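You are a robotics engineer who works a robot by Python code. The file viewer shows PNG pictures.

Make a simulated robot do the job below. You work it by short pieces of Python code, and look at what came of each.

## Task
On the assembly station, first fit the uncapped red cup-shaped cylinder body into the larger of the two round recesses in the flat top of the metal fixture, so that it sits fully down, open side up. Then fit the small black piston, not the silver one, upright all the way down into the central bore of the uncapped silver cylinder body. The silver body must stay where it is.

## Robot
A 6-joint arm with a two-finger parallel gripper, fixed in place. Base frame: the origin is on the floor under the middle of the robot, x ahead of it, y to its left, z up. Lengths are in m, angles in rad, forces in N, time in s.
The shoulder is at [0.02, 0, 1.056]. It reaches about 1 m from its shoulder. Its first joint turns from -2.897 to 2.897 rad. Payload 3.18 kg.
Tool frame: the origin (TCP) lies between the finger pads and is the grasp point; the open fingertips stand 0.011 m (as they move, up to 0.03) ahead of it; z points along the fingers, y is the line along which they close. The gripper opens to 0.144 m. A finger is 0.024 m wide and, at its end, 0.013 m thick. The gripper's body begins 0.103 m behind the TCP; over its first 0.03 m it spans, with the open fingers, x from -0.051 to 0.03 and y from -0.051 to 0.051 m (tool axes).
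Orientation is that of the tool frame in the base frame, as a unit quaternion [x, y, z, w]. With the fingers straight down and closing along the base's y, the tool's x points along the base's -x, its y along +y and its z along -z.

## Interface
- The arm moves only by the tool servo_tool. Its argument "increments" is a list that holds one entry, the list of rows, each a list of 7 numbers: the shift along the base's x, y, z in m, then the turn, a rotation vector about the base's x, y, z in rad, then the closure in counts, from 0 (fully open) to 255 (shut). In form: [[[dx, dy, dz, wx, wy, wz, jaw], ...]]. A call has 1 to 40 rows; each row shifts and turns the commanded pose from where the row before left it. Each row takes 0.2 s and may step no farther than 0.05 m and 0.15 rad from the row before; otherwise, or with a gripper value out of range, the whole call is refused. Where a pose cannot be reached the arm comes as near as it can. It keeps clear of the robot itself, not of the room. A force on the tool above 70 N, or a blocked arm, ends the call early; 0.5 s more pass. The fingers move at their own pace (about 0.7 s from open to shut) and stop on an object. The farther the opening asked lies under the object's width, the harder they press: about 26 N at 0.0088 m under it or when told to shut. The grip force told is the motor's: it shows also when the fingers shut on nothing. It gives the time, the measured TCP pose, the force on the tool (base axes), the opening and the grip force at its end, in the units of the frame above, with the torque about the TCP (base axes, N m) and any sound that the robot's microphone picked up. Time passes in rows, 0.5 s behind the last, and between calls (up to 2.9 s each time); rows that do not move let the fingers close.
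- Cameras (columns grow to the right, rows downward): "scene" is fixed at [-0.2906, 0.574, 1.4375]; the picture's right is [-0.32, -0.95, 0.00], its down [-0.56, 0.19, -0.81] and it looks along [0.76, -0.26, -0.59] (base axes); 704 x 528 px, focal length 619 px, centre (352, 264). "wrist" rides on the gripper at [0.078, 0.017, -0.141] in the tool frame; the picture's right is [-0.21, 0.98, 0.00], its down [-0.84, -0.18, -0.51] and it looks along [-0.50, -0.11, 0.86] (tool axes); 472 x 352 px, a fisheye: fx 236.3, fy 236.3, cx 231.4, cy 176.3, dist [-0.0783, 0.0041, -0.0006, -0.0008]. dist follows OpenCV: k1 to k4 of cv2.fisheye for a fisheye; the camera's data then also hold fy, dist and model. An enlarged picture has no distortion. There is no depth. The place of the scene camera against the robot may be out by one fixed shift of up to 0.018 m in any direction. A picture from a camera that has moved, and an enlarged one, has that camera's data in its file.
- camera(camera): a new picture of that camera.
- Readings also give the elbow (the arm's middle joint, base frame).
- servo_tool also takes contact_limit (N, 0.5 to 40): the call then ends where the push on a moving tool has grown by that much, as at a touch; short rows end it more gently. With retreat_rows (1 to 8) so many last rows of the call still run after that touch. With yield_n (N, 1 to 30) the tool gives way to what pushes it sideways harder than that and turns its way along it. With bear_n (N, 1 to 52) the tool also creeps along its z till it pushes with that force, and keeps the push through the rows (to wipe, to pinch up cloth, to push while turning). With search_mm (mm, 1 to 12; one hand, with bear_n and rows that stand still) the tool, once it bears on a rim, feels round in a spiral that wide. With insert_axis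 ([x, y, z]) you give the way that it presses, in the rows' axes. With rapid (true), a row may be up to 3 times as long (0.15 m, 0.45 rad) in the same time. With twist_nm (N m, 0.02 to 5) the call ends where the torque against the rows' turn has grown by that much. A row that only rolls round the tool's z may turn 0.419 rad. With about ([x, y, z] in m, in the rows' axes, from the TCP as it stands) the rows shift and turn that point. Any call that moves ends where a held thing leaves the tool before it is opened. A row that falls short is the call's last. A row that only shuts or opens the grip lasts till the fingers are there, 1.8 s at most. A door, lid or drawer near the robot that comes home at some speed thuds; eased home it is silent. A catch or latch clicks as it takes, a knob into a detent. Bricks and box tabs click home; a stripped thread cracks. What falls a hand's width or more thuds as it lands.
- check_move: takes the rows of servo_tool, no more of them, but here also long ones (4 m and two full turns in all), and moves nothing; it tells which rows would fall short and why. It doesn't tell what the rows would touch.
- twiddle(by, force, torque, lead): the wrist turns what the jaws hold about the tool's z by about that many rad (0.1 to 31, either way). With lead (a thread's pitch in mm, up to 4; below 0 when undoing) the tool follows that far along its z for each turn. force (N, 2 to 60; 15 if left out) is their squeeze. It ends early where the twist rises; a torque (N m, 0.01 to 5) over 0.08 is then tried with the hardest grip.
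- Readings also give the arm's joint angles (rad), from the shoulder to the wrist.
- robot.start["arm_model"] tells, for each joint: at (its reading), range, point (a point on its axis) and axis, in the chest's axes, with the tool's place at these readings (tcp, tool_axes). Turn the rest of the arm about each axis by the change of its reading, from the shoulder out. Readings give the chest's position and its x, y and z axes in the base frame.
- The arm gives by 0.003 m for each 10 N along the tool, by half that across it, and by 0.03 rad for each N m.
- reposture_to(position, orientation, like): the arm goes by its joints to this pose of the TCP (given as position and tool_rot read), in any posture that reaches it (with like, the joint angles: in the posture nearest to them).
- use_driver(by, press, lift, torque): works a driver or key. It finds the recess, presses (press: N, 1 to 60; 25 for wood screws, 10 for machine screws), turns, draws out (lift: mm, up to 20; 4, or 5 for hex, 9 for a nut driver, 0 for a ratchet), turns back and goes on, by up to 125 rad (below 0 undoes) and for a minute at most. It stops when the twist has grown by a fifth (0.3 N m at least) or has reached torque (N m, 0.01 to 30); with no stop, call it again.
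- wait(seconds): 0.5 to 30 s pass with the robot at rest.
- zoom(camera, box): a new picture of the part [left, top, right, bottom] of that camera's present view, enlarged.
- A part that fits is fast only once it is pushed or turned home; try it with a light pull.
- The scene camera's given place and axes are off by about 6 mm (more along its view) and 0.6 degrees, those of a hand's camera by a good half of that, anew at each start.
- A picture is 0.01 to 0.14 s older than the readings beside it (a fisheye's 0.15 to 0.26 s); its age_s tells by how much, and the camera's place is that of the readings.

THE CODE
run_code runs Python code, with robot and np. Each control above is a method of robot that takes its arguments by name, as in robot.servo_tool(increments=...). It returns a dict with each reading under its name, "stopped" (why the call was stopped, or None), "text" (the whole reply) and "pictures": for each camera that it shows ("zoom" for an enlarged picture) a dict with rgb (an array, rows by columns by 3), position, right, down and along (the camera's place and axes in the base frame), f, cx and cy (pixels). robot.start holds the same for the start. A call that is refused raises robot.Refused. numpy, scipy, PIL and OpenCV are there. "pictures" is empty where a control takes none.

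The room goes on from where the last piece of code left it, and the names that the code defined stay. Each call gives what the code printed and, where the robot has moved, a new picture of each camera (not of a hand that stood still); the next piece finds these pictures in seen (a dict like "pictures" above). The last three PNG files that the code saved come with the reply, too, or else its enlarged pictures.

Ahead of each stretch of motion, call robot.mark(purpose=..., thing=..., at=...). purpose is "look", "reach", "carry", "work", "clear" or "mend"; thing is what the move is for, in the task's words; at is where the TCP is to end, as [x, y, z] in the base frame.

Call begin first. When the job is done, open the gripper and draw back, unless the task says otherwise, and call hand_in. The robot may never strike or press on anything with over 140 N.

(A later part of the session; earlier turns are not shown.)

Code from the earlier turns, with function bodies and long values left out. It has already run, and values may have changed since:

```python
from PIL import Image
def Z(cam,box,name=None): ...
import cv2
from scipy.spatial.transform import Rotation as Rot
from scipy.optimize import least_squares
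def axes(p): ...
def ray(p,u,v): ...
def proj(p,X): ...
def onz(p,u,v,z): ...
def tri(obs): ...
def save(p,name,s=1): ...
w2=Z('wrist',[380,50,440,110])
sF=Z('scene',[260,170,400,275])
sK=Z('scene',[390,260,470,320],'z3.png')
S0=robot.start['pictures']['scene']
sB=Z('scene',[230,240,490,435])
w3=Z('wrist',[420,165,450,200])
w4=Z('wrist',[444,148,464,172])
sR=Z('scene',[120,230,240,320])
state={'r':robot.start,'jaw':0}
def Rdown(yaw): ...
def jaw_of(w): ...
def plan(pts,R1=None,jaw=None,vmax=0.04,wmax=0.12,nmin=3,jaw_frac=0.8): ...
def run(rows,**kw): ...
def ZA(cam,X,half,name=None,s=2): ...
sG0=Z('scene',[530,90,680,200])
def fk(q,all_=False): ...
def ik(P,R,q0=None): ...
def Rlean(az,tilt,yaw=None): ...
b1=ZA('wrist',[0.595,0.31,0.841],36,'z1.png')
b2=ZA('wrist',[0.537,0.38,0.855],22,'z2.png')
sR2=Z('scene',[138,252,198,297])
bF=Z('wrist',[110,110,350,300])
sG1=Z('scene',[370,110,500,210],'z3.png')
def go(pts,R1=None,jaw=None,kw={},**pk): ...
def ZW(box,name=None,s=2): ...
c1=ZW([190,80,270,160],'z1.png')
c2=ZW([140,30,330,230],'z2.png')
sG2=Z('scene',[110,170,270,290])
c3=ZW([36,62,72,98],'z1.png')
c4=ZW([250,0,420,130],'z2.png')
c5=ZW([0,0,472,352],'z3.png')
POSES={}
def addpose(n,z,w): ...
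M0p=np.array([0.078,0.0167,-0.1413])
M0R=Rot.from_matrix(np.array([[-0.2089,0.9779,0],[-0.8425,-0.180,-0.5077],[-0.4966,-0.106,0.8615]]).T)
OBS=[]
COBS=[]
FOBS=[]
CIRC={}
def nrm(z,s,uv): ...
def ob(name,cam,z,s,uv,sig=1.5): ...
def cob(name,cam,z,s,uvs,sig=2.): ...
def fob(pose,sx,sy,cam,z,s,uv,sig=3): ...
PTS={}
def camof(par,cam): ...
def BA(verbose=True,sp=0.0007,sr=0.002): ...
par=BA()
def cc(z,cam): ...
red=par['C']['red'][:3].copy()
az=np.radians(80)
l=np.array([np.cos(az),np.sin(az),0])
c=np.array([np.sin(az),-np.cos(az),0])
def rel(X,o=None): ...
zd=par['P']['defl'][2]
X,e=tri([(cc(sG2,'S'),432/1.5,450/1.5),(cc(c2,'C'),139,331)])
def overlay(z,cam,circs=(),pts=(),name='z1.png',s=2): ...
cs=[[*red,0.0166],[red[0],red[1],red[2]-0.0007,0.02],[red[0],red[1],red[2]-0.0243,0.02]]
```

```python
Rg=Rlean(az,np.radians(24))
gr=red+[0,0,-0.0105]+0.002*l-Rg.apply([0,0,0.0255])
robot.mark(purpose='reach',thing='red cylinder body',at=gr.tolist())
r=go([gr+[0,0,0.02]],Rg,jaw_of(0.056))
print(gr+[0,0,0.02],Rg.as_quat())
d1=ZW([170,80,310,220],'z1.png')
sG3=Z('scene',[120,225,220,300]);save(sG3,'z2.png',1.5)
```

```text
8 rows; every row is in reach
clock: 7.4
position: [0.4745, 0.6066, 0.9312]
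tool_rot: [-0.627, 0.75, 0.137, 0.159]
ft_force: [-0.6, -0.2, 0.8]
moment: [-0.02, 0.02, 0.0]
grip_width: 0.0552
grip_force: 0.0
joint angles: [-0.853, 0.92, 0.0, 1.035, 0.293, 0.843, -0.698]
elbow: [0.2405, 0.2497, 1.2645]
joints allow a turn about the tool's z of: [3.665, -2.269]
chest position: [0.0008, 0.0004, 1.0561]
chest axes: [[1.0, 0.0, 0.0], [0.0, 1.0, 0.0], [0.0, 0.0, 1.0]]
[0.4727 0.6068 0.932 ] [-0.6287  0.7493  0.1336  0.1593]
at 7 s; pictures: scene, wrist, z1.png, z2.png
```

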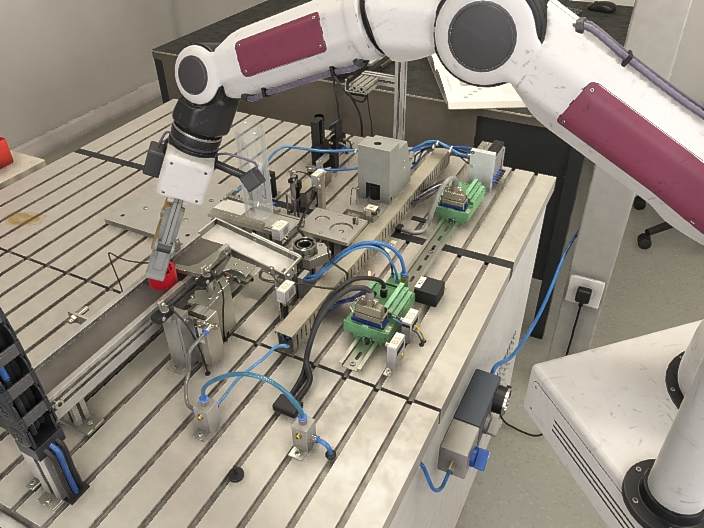

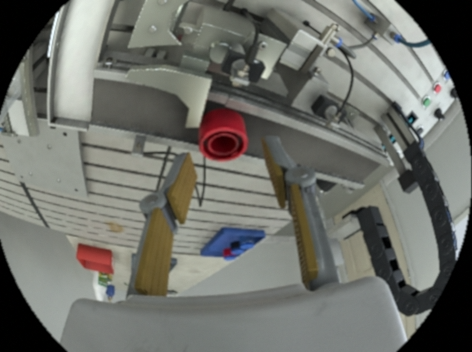

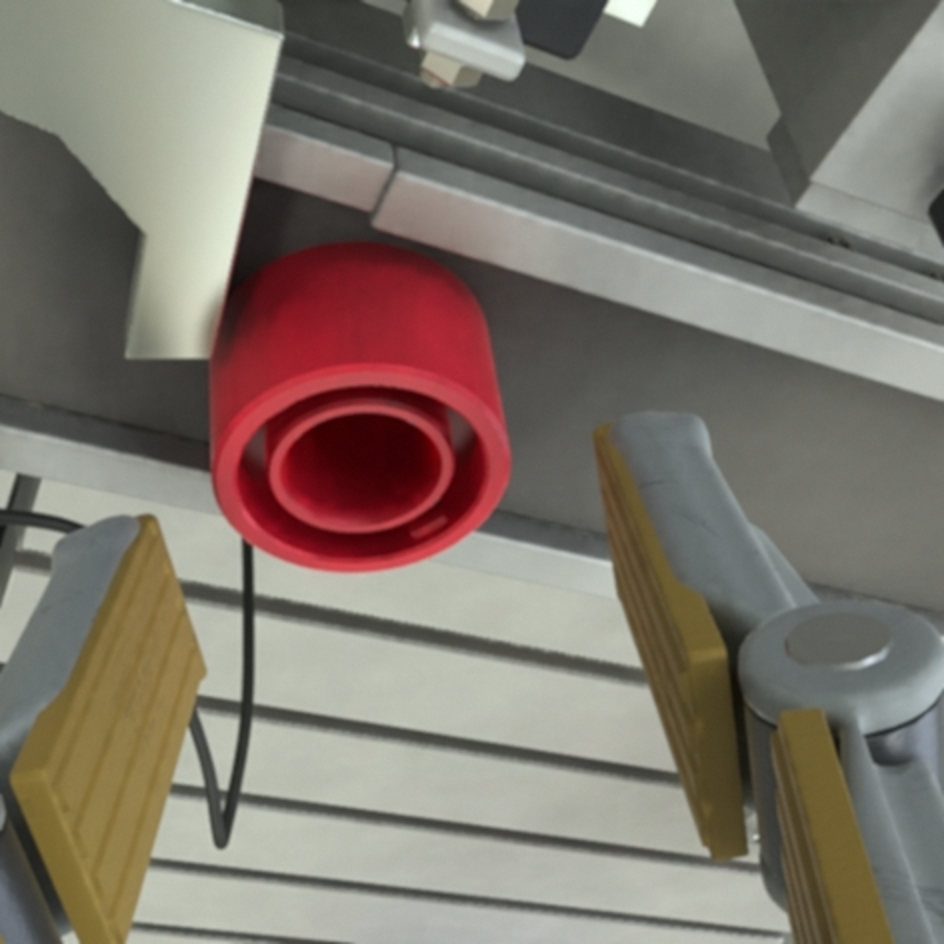

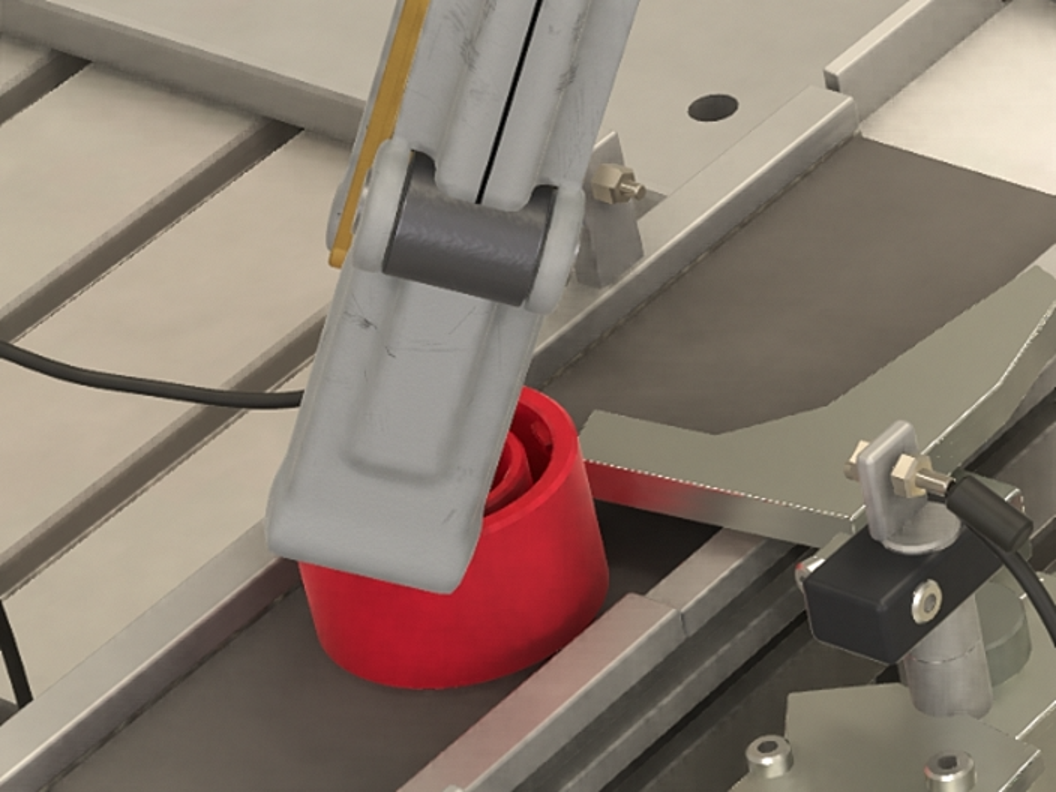

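```python
addpose('D',d1,0.0552)
ob('defl','D',d1,2,(125,358),3);ob('rail_i','D',d1,2,(373,227),3);ob('rail_o','D',d1,2,(400,170),3)
ob('defl2','D',d1,2,(142,234),3);ob('defl2','C',c1,2,(143,434),3);ob('defl2','S',sR2,1.5,(876,249),4)
ob('defl3','D',d1,2,(281,36),3);ob('defl3','C',c1,2,(117,133),3);ob('defl3','S',sG3,1.5,(853,519),4)
cob('red','D',d1,2,[(238,476),(487,462),(365,386),(355,554),(280,410),(450,409),(280,535),(450,528)],3)
fob('D',1,-1,'D',d1,2,(156,516),4);fob('D',-1,-1,'D',d1,2,(207,672),4);fob('D',1,1,'D',d1,2,(594,429),4)
fob('D',-1,-1,'S',sG3,1.5,(330,265),5)
par=BA()
red=par['C']['red'][:3].copy()
p,R=par['T']['D'];print('tip',rel(p+R@[0,0,par['F']['D'][0]]),rel(par['P']['defl']),rel(par['P']['rail_i']))
overlay(d1,'D',[[*red,0.0166],[red[0],red[1],red[2]-0.0007,0.0199],[red[0],red[1],red[2]-0.024,0.0199]])
d2=ZW([110,0,370,200],'z2.png')
```

```text
cost 45.17696894675706 128
scene [-0.0064 -0.007  -0.0064 -0.0021 -0.0153  0.0066] [0.0025 0.0029 0.0033 0.0033 0.003  0.0022]
mount [ 0.0018  0.0027  0.004   0.0007 -0.0006 -0.0002] [0.0008 0.0005 0.0022 0.0036 0.0018 0.0016]
A [-0.0004 -0.0008  0.0007  0.0011 -0.0001  0.0014]
B [ 0.0009  0.0003  0.0008  0.0018 -0.0005 -0.    ]
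C [ 0.0008 -0.0009 -0.0001 -0.0013 -0.0004 -0.0022]
D [-0.0008  0.0011  0.0006  0.0004  0.0005  0.    ]
hw 0.01183594504490317 {'A': array([0.011 , 0.0004]), 'B': array([0.0279, 0.0009]), 'C': array([0.0281, 0.0004]), 'D': array([0.029 , 0.0006])}
red [0.4774 0.6166 0.8929 0.0166] [0.0007 0.001  0.0025 0.0001]
sil [0.5364 0.388  0.8471 0.0168] [0.0008 0.0007 0.0026 0.0001]
[('k1S', np.float64(2.3)), ('credC', np.float64(2.7)), ('credS', np.float64(1.9)), ('csilB', np.float64(1.9))]
tip [-2.3  2.4 12.5] [ 27.2 -17.5 -13.1] [ -8.2 -24.3 -19.6]
at 7 s; pictures: z1.png, z2.png
```

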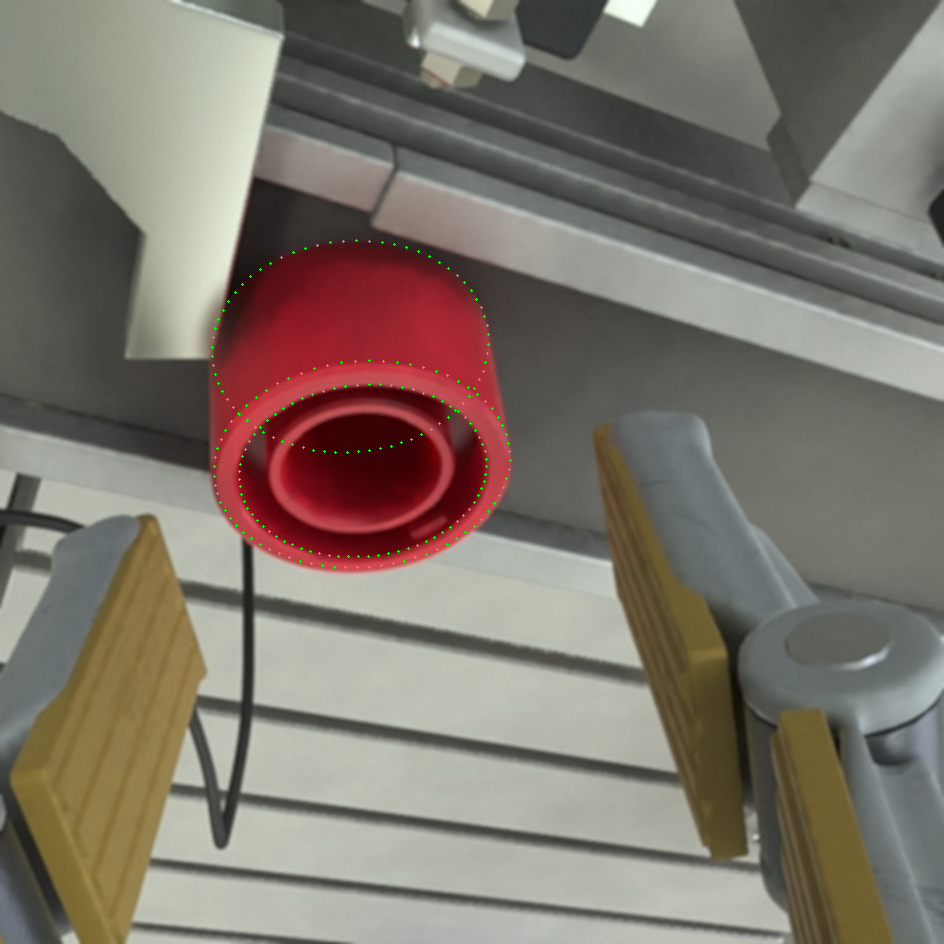

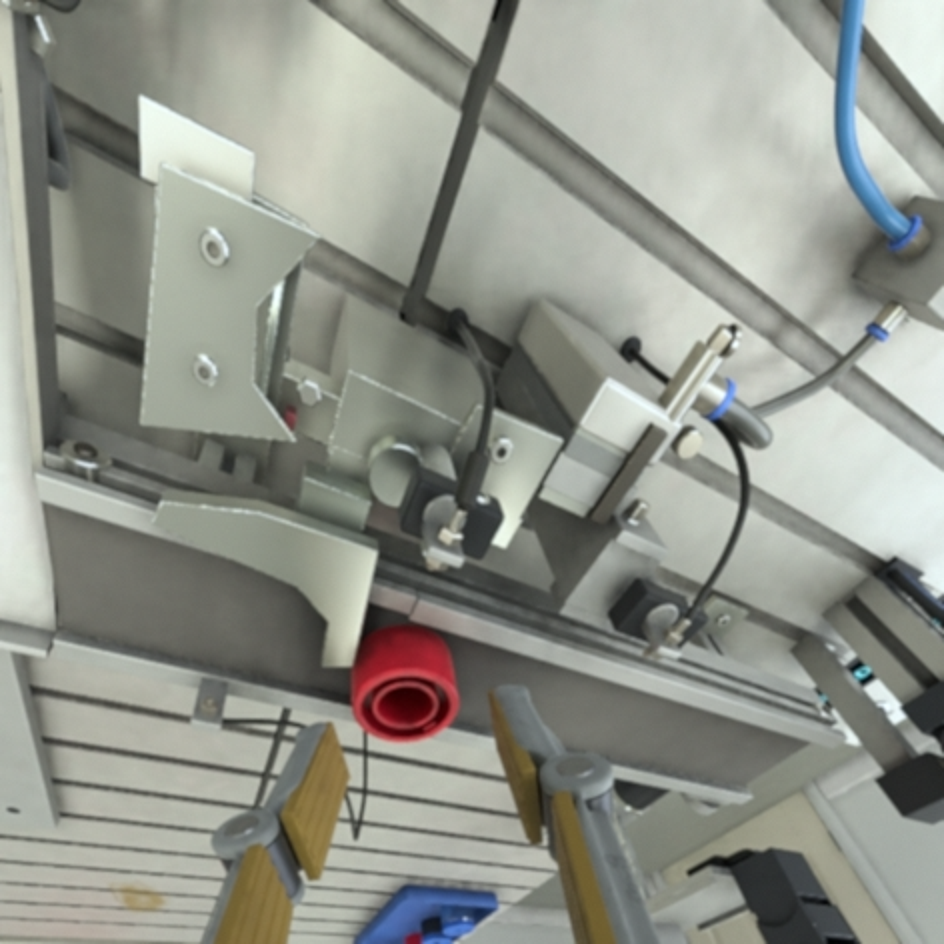

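```python
ob('p2','D',d2,2,(503,450));ob('p3','D',d2,2,(204,372));ob('p4','D',d2,2,(213,248));ob('hole','D',d2,2,(13,810))
par=BA();red=par['C']['red'][:3].copy()
p,R=par['T']['D'];tip=p+R@[0,0,0.0298];d=red+[0,0,-0.0105]+0.002*l-tip;print(rel(tip),d)
assert np.linalg.norm(d[:2])<0.005 and -0.026<d[2]<-0.018
gr=np.array(state['r']['position'])+d
robot.mark(purpose='reach',thing='red cylinder body',at=gr.tolist())
j=state['jaw']
rows=[[d[0]*a,d[1]*a,d[2]*b,0,0,0,j] for a,b in [(.5,.25),(.5,.25),(0,.25),(0,.25)]]
r=run(rows,contact_limit=6)
if not r['stopped']:
    r=run([[0,0,0,0,0,0,round(jaw_of(0.029))]])
e1=ZW([170,90,290,210],'z1.png')
sG4=Z('scene',[120,225,220,300]);save(sG4,'z2.png',1.5)
```

```text
cost 272.47176566041554 136
scene [-0.008  -0.0083 -0.0094  0.0007 -0.0172  0.0084] [0.0027 0.0031 0.0035 0.0034 0.0034 0.0022]
mount [0.0016 0.0024 0.0042 0.0018 0.0009 0.0005] [0.0008 0.0005 0.0022 0.0037 0.0019 0.0015]
A [-0.0004 -0.0008  0.0006  0.0008 -0.0002  0.0017]
B [ 0.0008  0.0004  0.0008  0.002  -0.0006 -0.0001]
C [ 0.0007 -0.0011  0.0001 -0.0015 -0.0003 -0.0014]
D [-0.0007  0.0012  0.0004  0.0003  0.0009 -0.0008]
hw 0.01181987740022665 {'A': array([0.0123, 0.0003]), 'B': array([0.0286, 0.0009]), 'C': array([0.0284, 0.0004]), 'D': array([0.0291, 0.0006])}
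red [0.4774 0.6166 0.8928 0.0166] [0.0006 0.001  0.0025 0.0001]
sil [0.5363 0.3883 0.8472 0.0168] [0.0008 0.0007 0.0026 0.0001]
[('k1S', np.float64(2.5)), ('holeS', np.float64(9.3)), ('holeC', np.float64(19.1)), ('holeD', np.float64(88.1)), ('credC', np.float64(3.0)), ('credS', np.float64(1.8)), ('csilB', np.float64(1.9))]
[-2.2  2.9 11.6] [ 0.002  -0.0013 -0.0221]
clock: 8.7
position: [0.4746, 0.6041, 0.9098]
tool_rot: [-0.627, 0.75, 0.137, 0.159]
ft_force: [-0.3, -0.2, -1.0]
moment: [0.01, 0.0, -0.03]
grip_width: 0.0551
grip_force: 0.1
joint angles: [-0.848, 0.939, 0.0, 1.065, 0.309, 0.799, -0.723]
elbow: [0.2457, 0.2579, 1.2591]
joints allow a turn about the tool's z of: [3.665, -2.269]
chest position: [0.0008, 0.0004, 1.0561]
chest axes: [[1.0, 0.0, 0.0], [0.0, 1.0, 0.0], [0.0, 0.0, 1.0]]
clock: 9.4
position: [0.4747, 0.604, 0.9098]
tool_rot: [-0.627, 0.75, 0.137, 0.159]
ft_force: [-0.9, 0.4, -0.3]
mean force: [-0.01, 0.11, -0.12]
moment: [0.04, 0.0, 0.02]
grip_width: 0.04
grip_force: 26.0
joint angles: [-0.848, 0.939, 0.0, 1.063, 0.309, 0.799, -0.723]
elbow: [0.2457, 0.2579, 1.2591]
joints allow a turn about the tool's z of: [3.665, -2.269]
chest position: [0.0008, 0.0004, 1.0561]
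chest axes: [[1.0, 0.0, 0.0], [0.0, 1.0, 0.0], [0.0, 0.0, 1.0]]
at 9 s; pictures: scene, wrist, z1.png, z2.png
```

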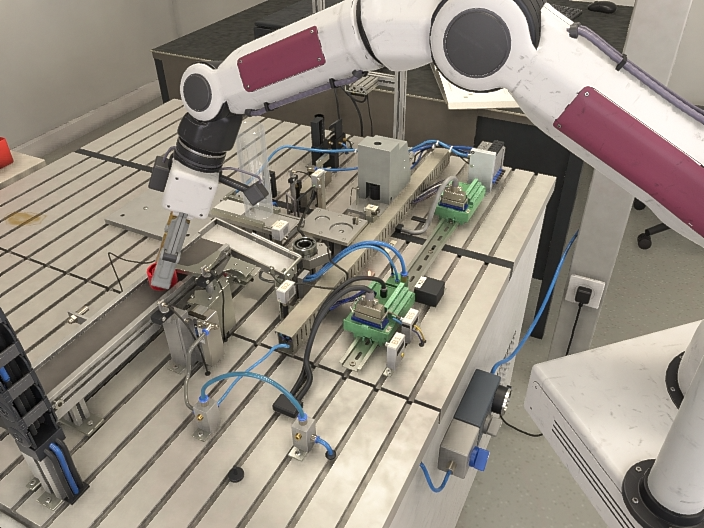

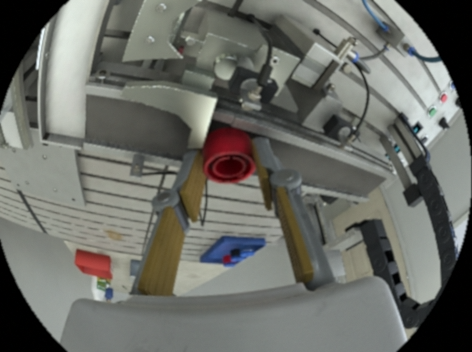

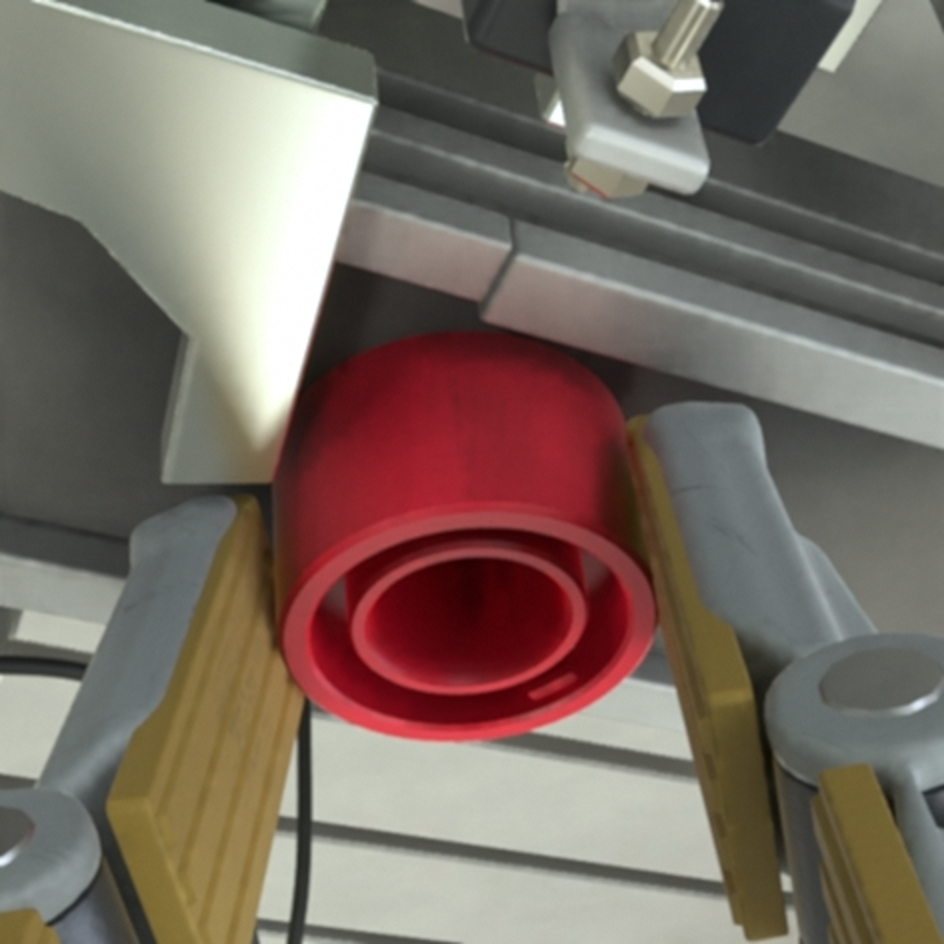

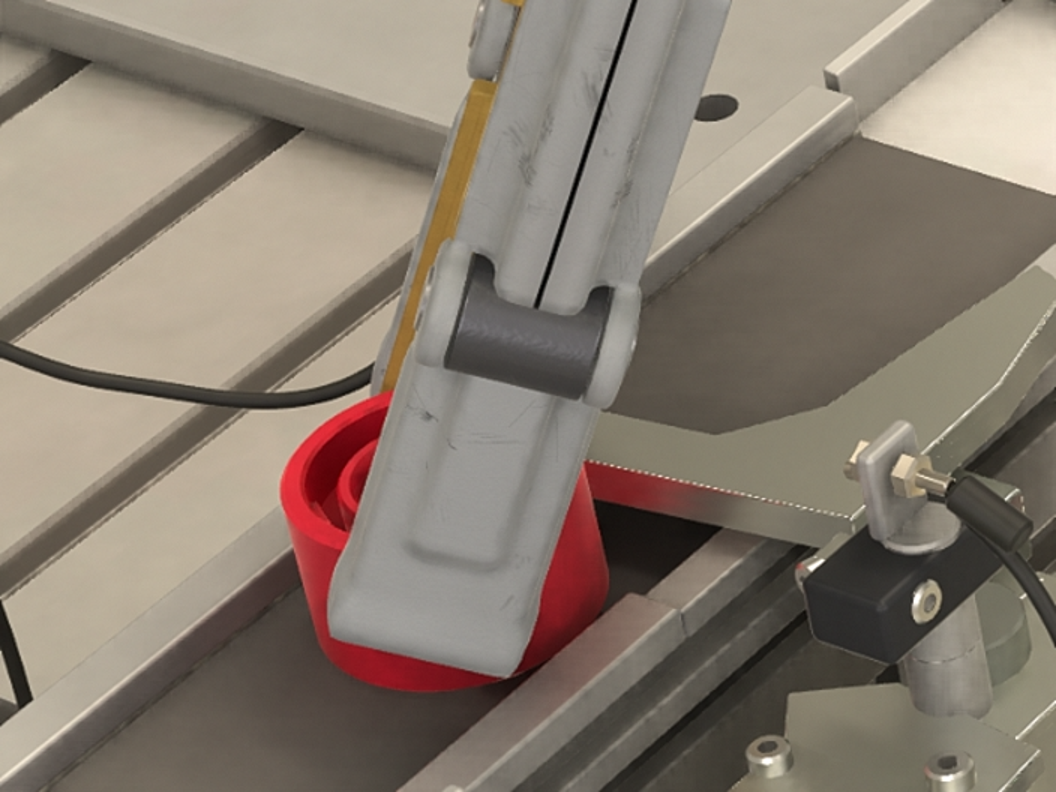

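```python
OBS[:]=[o for o in OBS if not(o[0]=='hole' and o[1]=='D')]
addpose('E',e1,0.040)
ob('defl','E',e1,2,(162,482),3);ob('rail_i','E',e1,2,(480,318),3);ob('rail_o','E',e1,2,(520,252),3);ob('defl2','E',e1,2,(186,336),3);ob('defl3','E',e1,2,(375,101),3)
fob('E',1,-1,'E',e1,2,(257,495),5);fob('E',1,1,'E',e1,2,(626,420),5)
par=BA()
print('block',tri([(cc(S0,'S'),377.5,143.5),(cc(bF,'B'),371,341)]))
print('tube top',tri([(cc(S0,'S'),251,127),(cc(c5,'C'),106,288)]))
print('B3',tri([(cc(S0,'S'),281,224),(cc(c5,'C'),128,199)]))
sF2=Z('scene',[315,208,371,250]);save(sF2,'z1.png',1.5)
```

```text
cost 52.07180410898836 153
scene [-0.0056 -0.0072 -0.0063 -0.0028 -0.015   0.0063] [0.0024 0.0029 0.0032 0.0033 0.003  0.0021]
mount [ 0.0016  0.0026  0.0047  0.0008 -0.0006  0.    ] [0.0007 0.0004 0.0021 0.0035 0.0018 0.0015]
A [-0.0005 -0.0007  0.0007  0.0012 -0.0001  0.0015]
B [ 0.0009  0.0003  0.0008  0.0018 -0.0005 -0.    ]
C [ 0.0007 -0.0014 -0.     -0.0015 -0.0003 -0.0024]
D [-0.0006  0.0007  0.0003  0.0002  0.0003 -0.0002]
E [ 0.0008  0.0006 -0.0003  0.0004  0.001   0.0004]
hw 0.011809305671274757 {'A': array([0.0112, 0.0004]), 'B': array([0.0282, 0.0009]), 'C': array([0.0285, 0.0004]), 'D': array([0.0293, 0.0006]), 'E': array([ 0.0302, -0.    ])}
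red [0.4777 0.6164 0.8924 0.0166] [0.0006 0.001  0.0023 0.0001]
sil [0.5365 0.3877 0.8467 0.0168] [0.0008 0.0007 0.0025 0.0001]
[('poseC', np.float64(2.0)), ('k1S', np.float64(2.3)), ('credC', np.float64(2.7)), ('credS', np.float64(2.0)), ('csilB', np.float64(1.9))]
block (array([0.6949, 0.2016, 0.9257]), [0.0008767899694340626, 0.0008767899694339157])
tube top (array([0.665 , 0.4365, 1.0077]), [0.0009318450501127301, 0.0009318450501124211])
B3 (array([0.5712, 0.4185, 0.8697]), [0.0009963027820337274, 0.0009963027820336595])
at 9 s; pictures: z1.png
```

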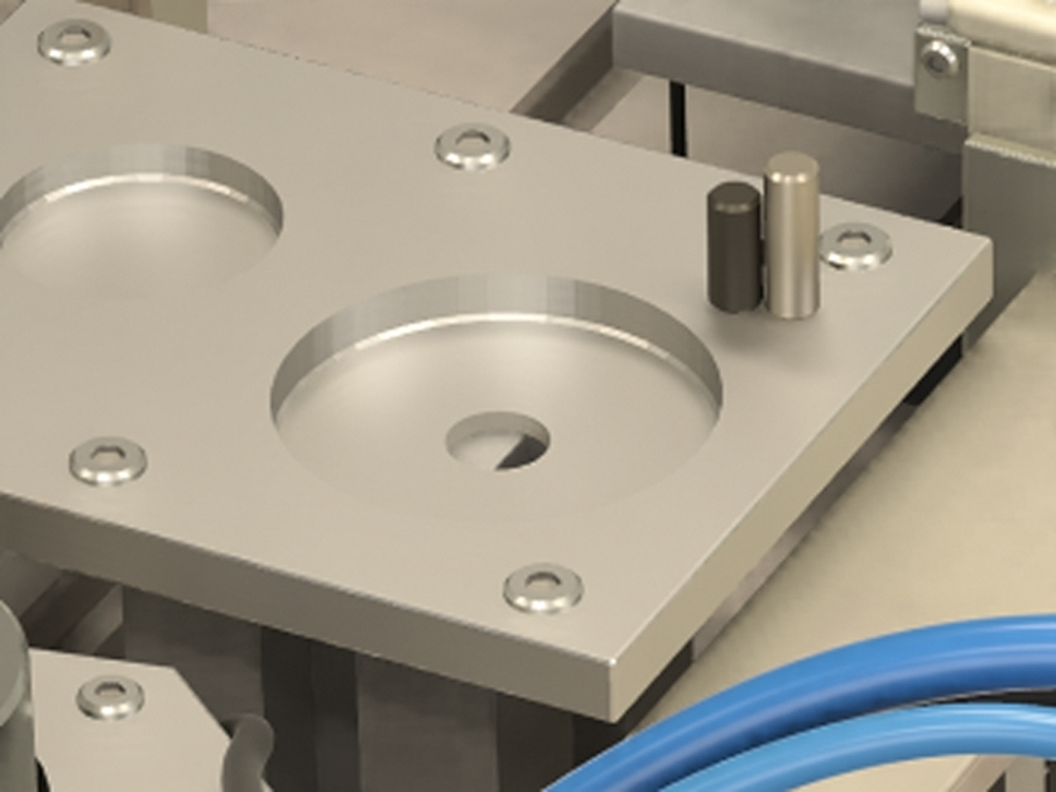

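```python
CIRC['rec']=[0.579,0.31,0.831,0.021]
cob('rec','S',sF2,1.5,[(270,397),(723,393),(497,274),(350,303),(645,302),(290,347),(705,347),(497,524)],3)
cob('rec','A',w3,2,[(664,260),(590,204),(645,218),(620,355),(520,428),(400,461),(480,228)],3)
cob('rec','B',b1,2,[(502,372),(395,275),(460,294),(455,475),(340,535),(207,460)],3)
for n,uv in dict(s1=(543,582),s2=(107,455),s3=(855,241),s4=(472,141),s5=(73,37),s6=(110,692),pin=(792,165)).items(): ob(n,'S',sF2,1.5,uv,3)
par=BA();rec=par['C']['rec'][:3].copy();red=par['C']['red'][:3].copy()
p,R=par['T']['E'];off=p-(red+[0,0,-0.025]);print('tcp over body bottom',off)
print('pins',rel(par['P']['pin'],rec),rel(onz(cc(sF2,'S'),735/1.5,299/1.5,rec[2]),rec))
p0=np.array(state['r']['position']);hov=rec+off+[0,0,0.022]
robot.mark(purpose='carry',thing='red cylinder body',at=(rec+off+[0,0,-0.004]).tolist())
way=[p0+[0,0,0.022],p0+[0.004,-0.02,0.052],[0.505,0.46,0.965],[hov[0]-0.012,hov[1]+0.02,hov[2]+0.03],hov]
rows=plan(way);print(np.cumsum(np.array(rows)[:,:3],0)+p0-off)
print(robot.check_move(increments=[rows])['text'])
```

```text
cost 59.463772049364096 184
scene [-0.0049 -0.0072 -0.0053 -0.0042 -0.0148  0.0061] [0.0024 0.0028 0.0031 0.0031 0.0029 0.0021]
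mount [ 0.0014  0.0026  0.0048  0.0016 -0.0006 -0.    ] [0.0007 0.0004 0.0021 0.0033 0.0017 0.0015]
A [-0.0005 -0.0007  0.0007  0.0011  0.0001  0.0015]
B [ 0.0009  0.0003  0.0009  0.0017 -0.0007  0.    ]
C [ 0.0007 -0.0014 -0.     -0.0014 -0.0003 -0.0024]
D [-0.0006  0.0007  0.0003  0.0002  0.0003 -0.0002]
E [ 0.0008  0.0006 -0.0003  0.0004  0.001   0.0004]
hw 0.0118043698331164 {'A': array([0.0113, 0.0004]), 'B': array([0.0285, 0.0009]), 'C': array([0.0286, 0.0004]), 'D': array([0.0294, 0.0006]), 'E': array([ 0.0304, -0.    ])}
red [0.4777 0.6164 0.8922 0.0166] [0.0006 0.001  0.0023 0.0001]
sil [0.5365 0.3878 0.8466 0.0168] [0.0008 0.0007 0.0025 0.0001]
rec [0.581  0.3103 0.8308 0.0212] [0.0008 0.0006 0.0026 0.0001]
[('poseC', np.float64(2.0)), ('k1S', np.float64(2.6)), ('credC', np.float64(2.7)), ('credS', np.float64(2.0)), ('csilB', np.float64(1.9))]
tcp over body bottom [-0.0022 -0.0119  0.0423]
pins [ 10.3 -29.8  15.7] [ 12.8 -24.5   0. ]
[[0.4769 0.6159 0.8807]
 [0.4781 0.6101 0.9065]
 [0.4836 0.582  0.9205]
 [0.4906 0.5453 0.9219]
 [0.4991 0.5042 0.9226]
 [0.509  0.466  0.9227]
 [0.5221 0.429  0.919 ]
 [0.5379 0.3922 0.9104]
 [0.5543 0.3584 0.8981]
 [0.5689 0.3304 0.8829]
 [0.5771 0.3163 0.8645]
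 [0.581  0.3103 0.8528]]
every row is in reach
at 9 s; pictures: scene, wrist
```

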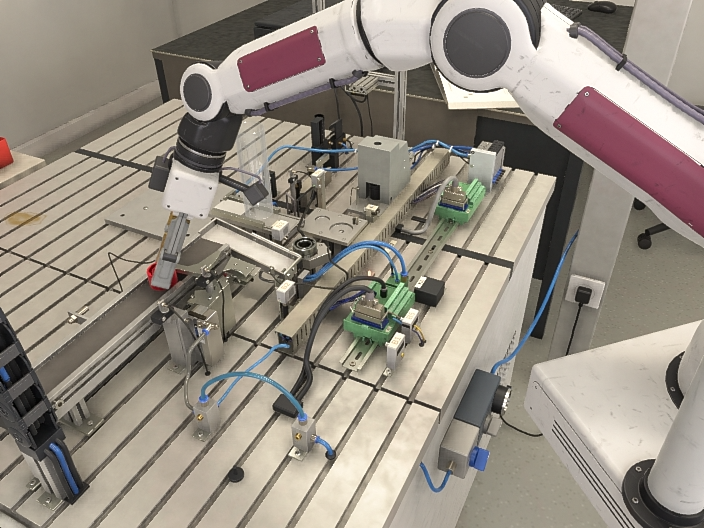

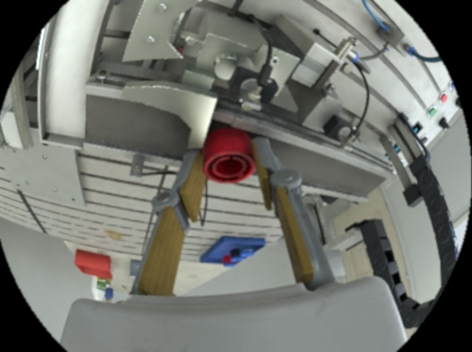

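```python
way=[p0+[0,0,0.028],p0+[0.004,-0.02,0.054],[0.505,0.46,0.965],[hov[0]-0.012,hov[1]+0.02,hov[2]+0.03],hov]
r=go(way,vmax=0.032)
f1=ZW([160,60,300,200],'z1.png')
sG5=Z('scene',[300,185,384,248]);save(sG5,'z2.png',1.5)
```

```text
15 rows; every row is in reach
clock: 12.9
position: [0.5805, 0.3002, 0.895]
tool_rot: [-0.628, 0.749, 0.135, 0.16]
ft_force: [0.3, 0.1, -0.1]
moment: [-0.01, -0.05, 0.02]
grip_width: 0.04
grip_force: 26.3
joint angles: [-0.342, 0.73, 0.0, 1.538, 0.56, 0.738, -1.447]
elbow: [0.2914, 0.0976, 1.3217]
joints allow a turn about the tool's z of: [4.363, -1.571]
chest position: [0.0008, 0.0004, 1.0561]
chest axes: [[1.0, 0.0, 0.0], [0.0, 1.0, 0.0], [0.0, 0.0, 1.0]]
at 13 s; pictures: scene, wrist, z1.png, z2.png
```

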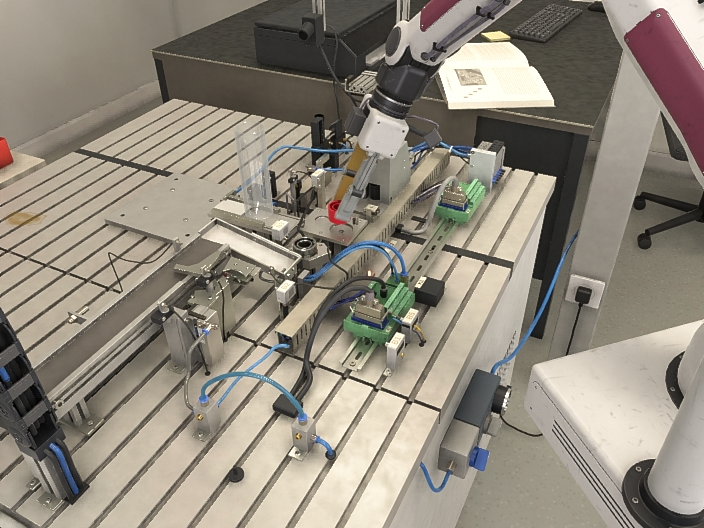

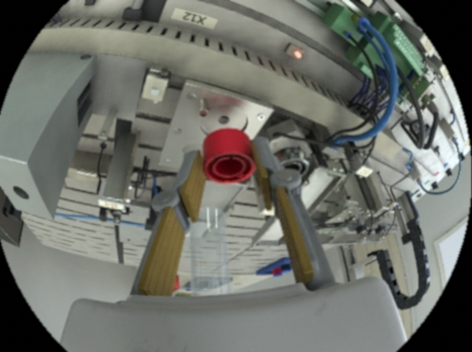

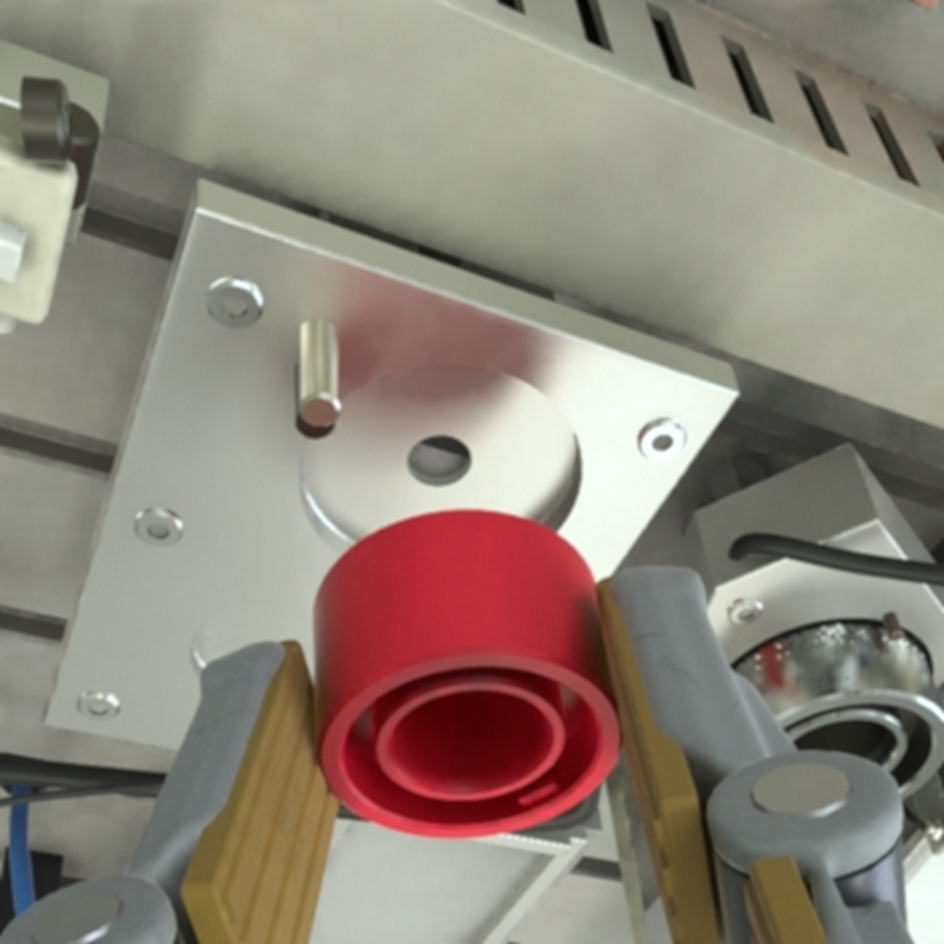

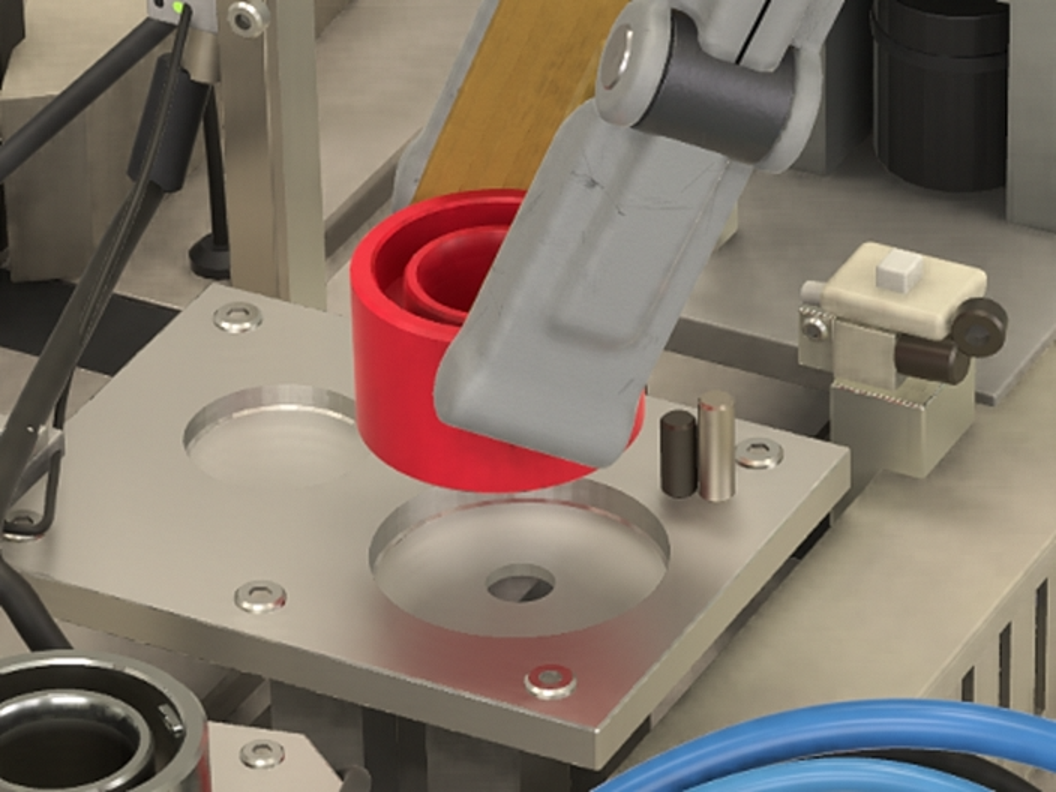

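```python
addpose('F',f1,0.040)
for n,uv in dict(s1=(663,442),s3=(235,303),s4=(158,527),s5=(98,705),s6=(746,611),pin=(321,412),k1=(738,392)).items(): ob(n,'F',f1,2,uv,2)
cob('rec','F',f1,2,[(299,478),(581,462),(440,365),(520,379),(565,418),(318,535),(562,520)],3)
cob('rec','S',sG5,1.5,[(369,555),(671,553),(520,637),(420,617),(620,616),(600,483)],2.5)
CIRC['hF']=[0.582,0.312,0.878,0.0166];CIRC['hFb']=[0.582,0.312,0.854,0.02]
cob('hF','F',f1,2,[(341,752),(601,738),(472,667),(468,820),(390,690),(560,688),(385,803),(560,796)],3)
cob('hF','S',sG5,1.5,[(372,265),(500,200),(410,219),(410,309),(455,324)],3)
cob('hFb','F',f1,2,[(465,510),(400,520),(350,548),(320,590),(530,520),(575,550)],2.5)
cob('hFb','S',sG5,1.5,[(500,492),(440,485),(390,464),(362,434),(560,485),(641,425)],2.5)
par=BA();rec=par['C']['rec'][:3].copy();h=par['C']['hF'];hb=par['C']['hFb']
print(h[:3]-rec,hb[:3]-rec)
cs=[par['C']['rec'],h,hb]
overlay(f1,'F',cs);overlay(sG5,'S',cs,name='z2.png',s=1.5)
print('floor',tri([(cc(f1,'F'),439.5/2,460.5/2),(cc(sF2,'S'),498/1.5,441/1.5),(cc(b1,'B'),337/2,397/2)])[0]-rec)
```

```text
cost 76.97669842108634 234
scene [-0.0034 -0.005  -0.003  -0.0065 -0.0121  0.0047] [0.0022 0.0026 0.0029 0.0026 0.0027 0.0019]
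mount [ 0.0014  0.0029  0.0054  0.0003 -0.0024 -0.0004] [0.0006 0.0004 0.0018 0.0027 0.0016 0.0013]
A [-0.0005 -0.0008  0.0008  0.0014  0.0002  0.0009]
B [ 0.0011  0.0002  0.001   0.0016 -0.0008 -0.0002]
C [ 0.0005 -0.0013 -0.0001 -0.0015  0.0002 -0.0023]
D [-0.0005  0.0007  0.0002  0.0001  0.0003 -0.0002]
E [ 0.0009  0.0005 -0.0003  0.0003  0.001   0.0004]
F [-0.0006  0.0001  0.0006  0.0014 -0.0008  0.0009]
hw 0.011802900326688128 {'A': array([0.0104, 0.0005]), 'B': array([0.0283, 0.0008]), 'C': array([0.0286, 0.0003]), 'D': array([0.0296, 0.0005]), 'E': array([ 0.0304, -0.0001])}
red [0.4779 0.6166 0.8919 0.0166] [0.0005 0.0009 0.0021 0.0001]
sil [0.5372 0.3874 0.8455 0.0168] [0.0005 0.0007 0.0019 0.0001]
rec [0.5817 0.3097 0.8299 0.0212] [0.0005 0.0006 0.002  0.0001]
hF [0.582  0.3125 0.8782 0.0165] [0.0005 0.0007 0.0019 0.0002]
hFb [0.582  0.3123 0.8535 0.0194] [0.0005 0.0006 0.002  0.0003]
[('poseC', np.float64(1.9)), ('k1S', np.float64(2.2)), ('credC', np.float64(2.7)), ('credS', np.float64(2.2)), ('chFbS', np.float64(2.2))]
[0.0002 0.0028 0.0483] [0.0003 0.0026 0.0235]
floor [-0.0001 -0.0001 -0.0051]
at 13 s; pictures: z1.png, z2.png
```

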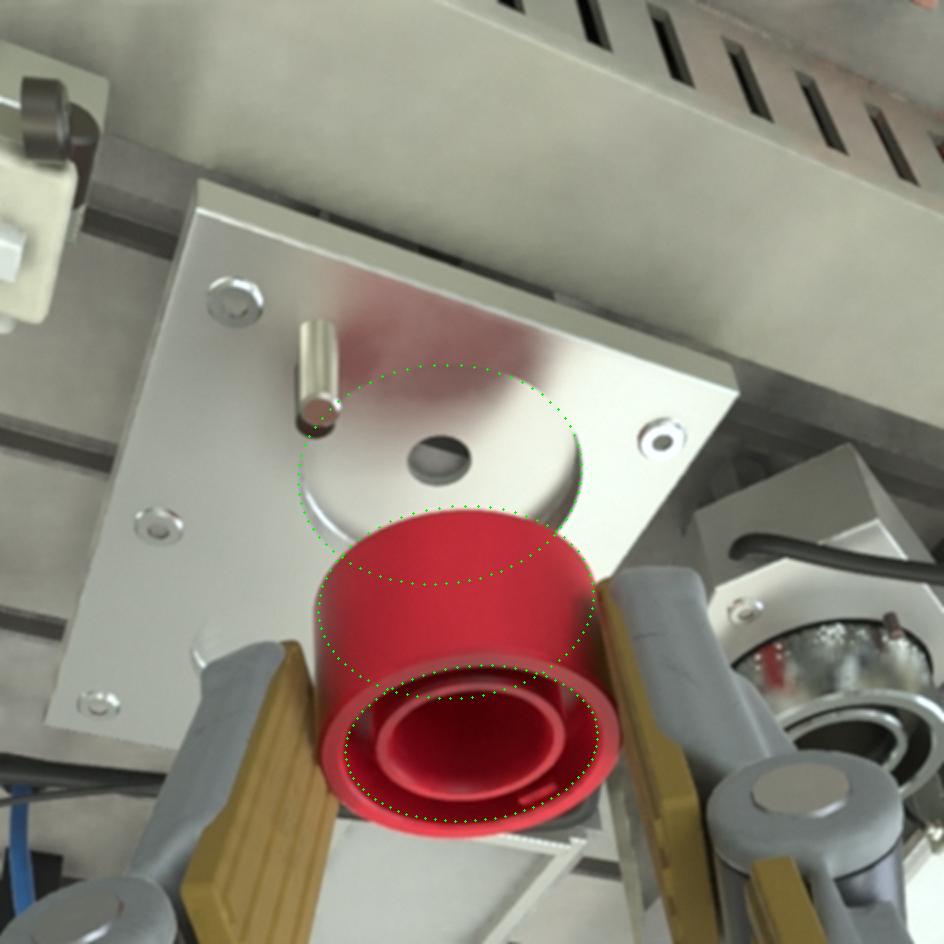

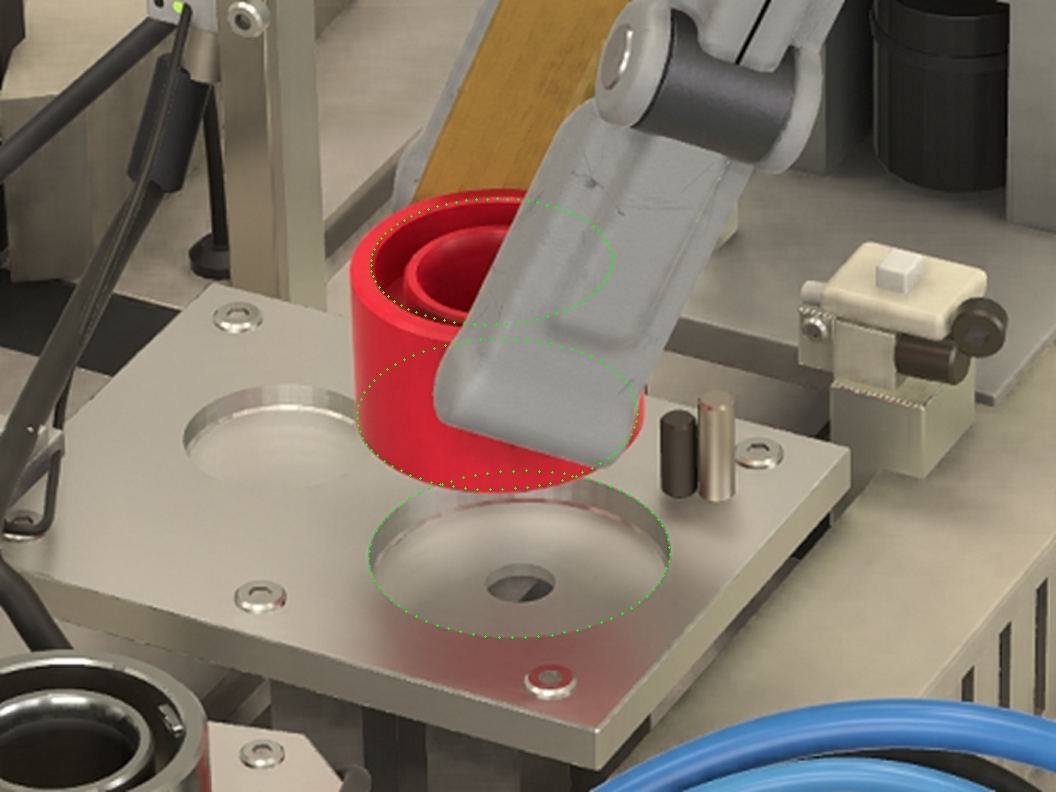

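```python
p0=np.array(state['r']['position']);j=state['jaw']
robot.mark(purpose='carry',thing='red cylinder body',at=(p0+[-0.0003,-0.0027,-0.0285]).tolist())
dz=[0.005,0.005,0.005,0.004,0.003,0.002,0.002,0.0015,0.001,0.001];a=[.4,.4,.2]+[0]*7
rows=[[-0.00025*k,-0.0027*k,-z,0,0,0,j] for k,z in zip(a,dz)]
r=run(rows,contact_limit=5)
print(np.array(r['position'])-p0)
g1=ZW([160,70,300,210],'z1.png')
sG6=Z('scene',[300,195,384,258]);save(sG6,'z2.png',1.5)
```

```text
clock: 14.9
position: [0.5794, 0.2965, 0.8727]
tool_rot: [-0.629, 0.749, 0.134, 0.161]
ft_force: [-0.5, 0.6, 0.5]
moment: [0.01, -0.03, 0.01]
grip_width: 0.04
grip_force: 26.3
joint angles: [-0.337, 0.759, 0.0, 1.555, 0.59, 0.7, -1.492]
elbow: [0.3006, 0.0998, 1.3157]
joints allow a turn about the tool's z of: [4.363, -1.396]
chest position: [0.0008, 0.0004, 1.0561]
chest axes: [[1.0, 0.0, 0.0], [0.0, 1.0, 0.0], [0.0, 0.0, 1.0]]
stopped in row 7: the force on the tool changed by as much as was asked; the commanded pose now lies on the row's line, as far along as the tool got
STOPPED stopped in row 7: the force on the tool changed by as much as was asked; the commanded pose now lies on the row's line, as far along as the tool got
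[-0.0011 -0.0037 -0.0223]
at 15 s; pictures: scene, wrist, z1.png, z2.png
```

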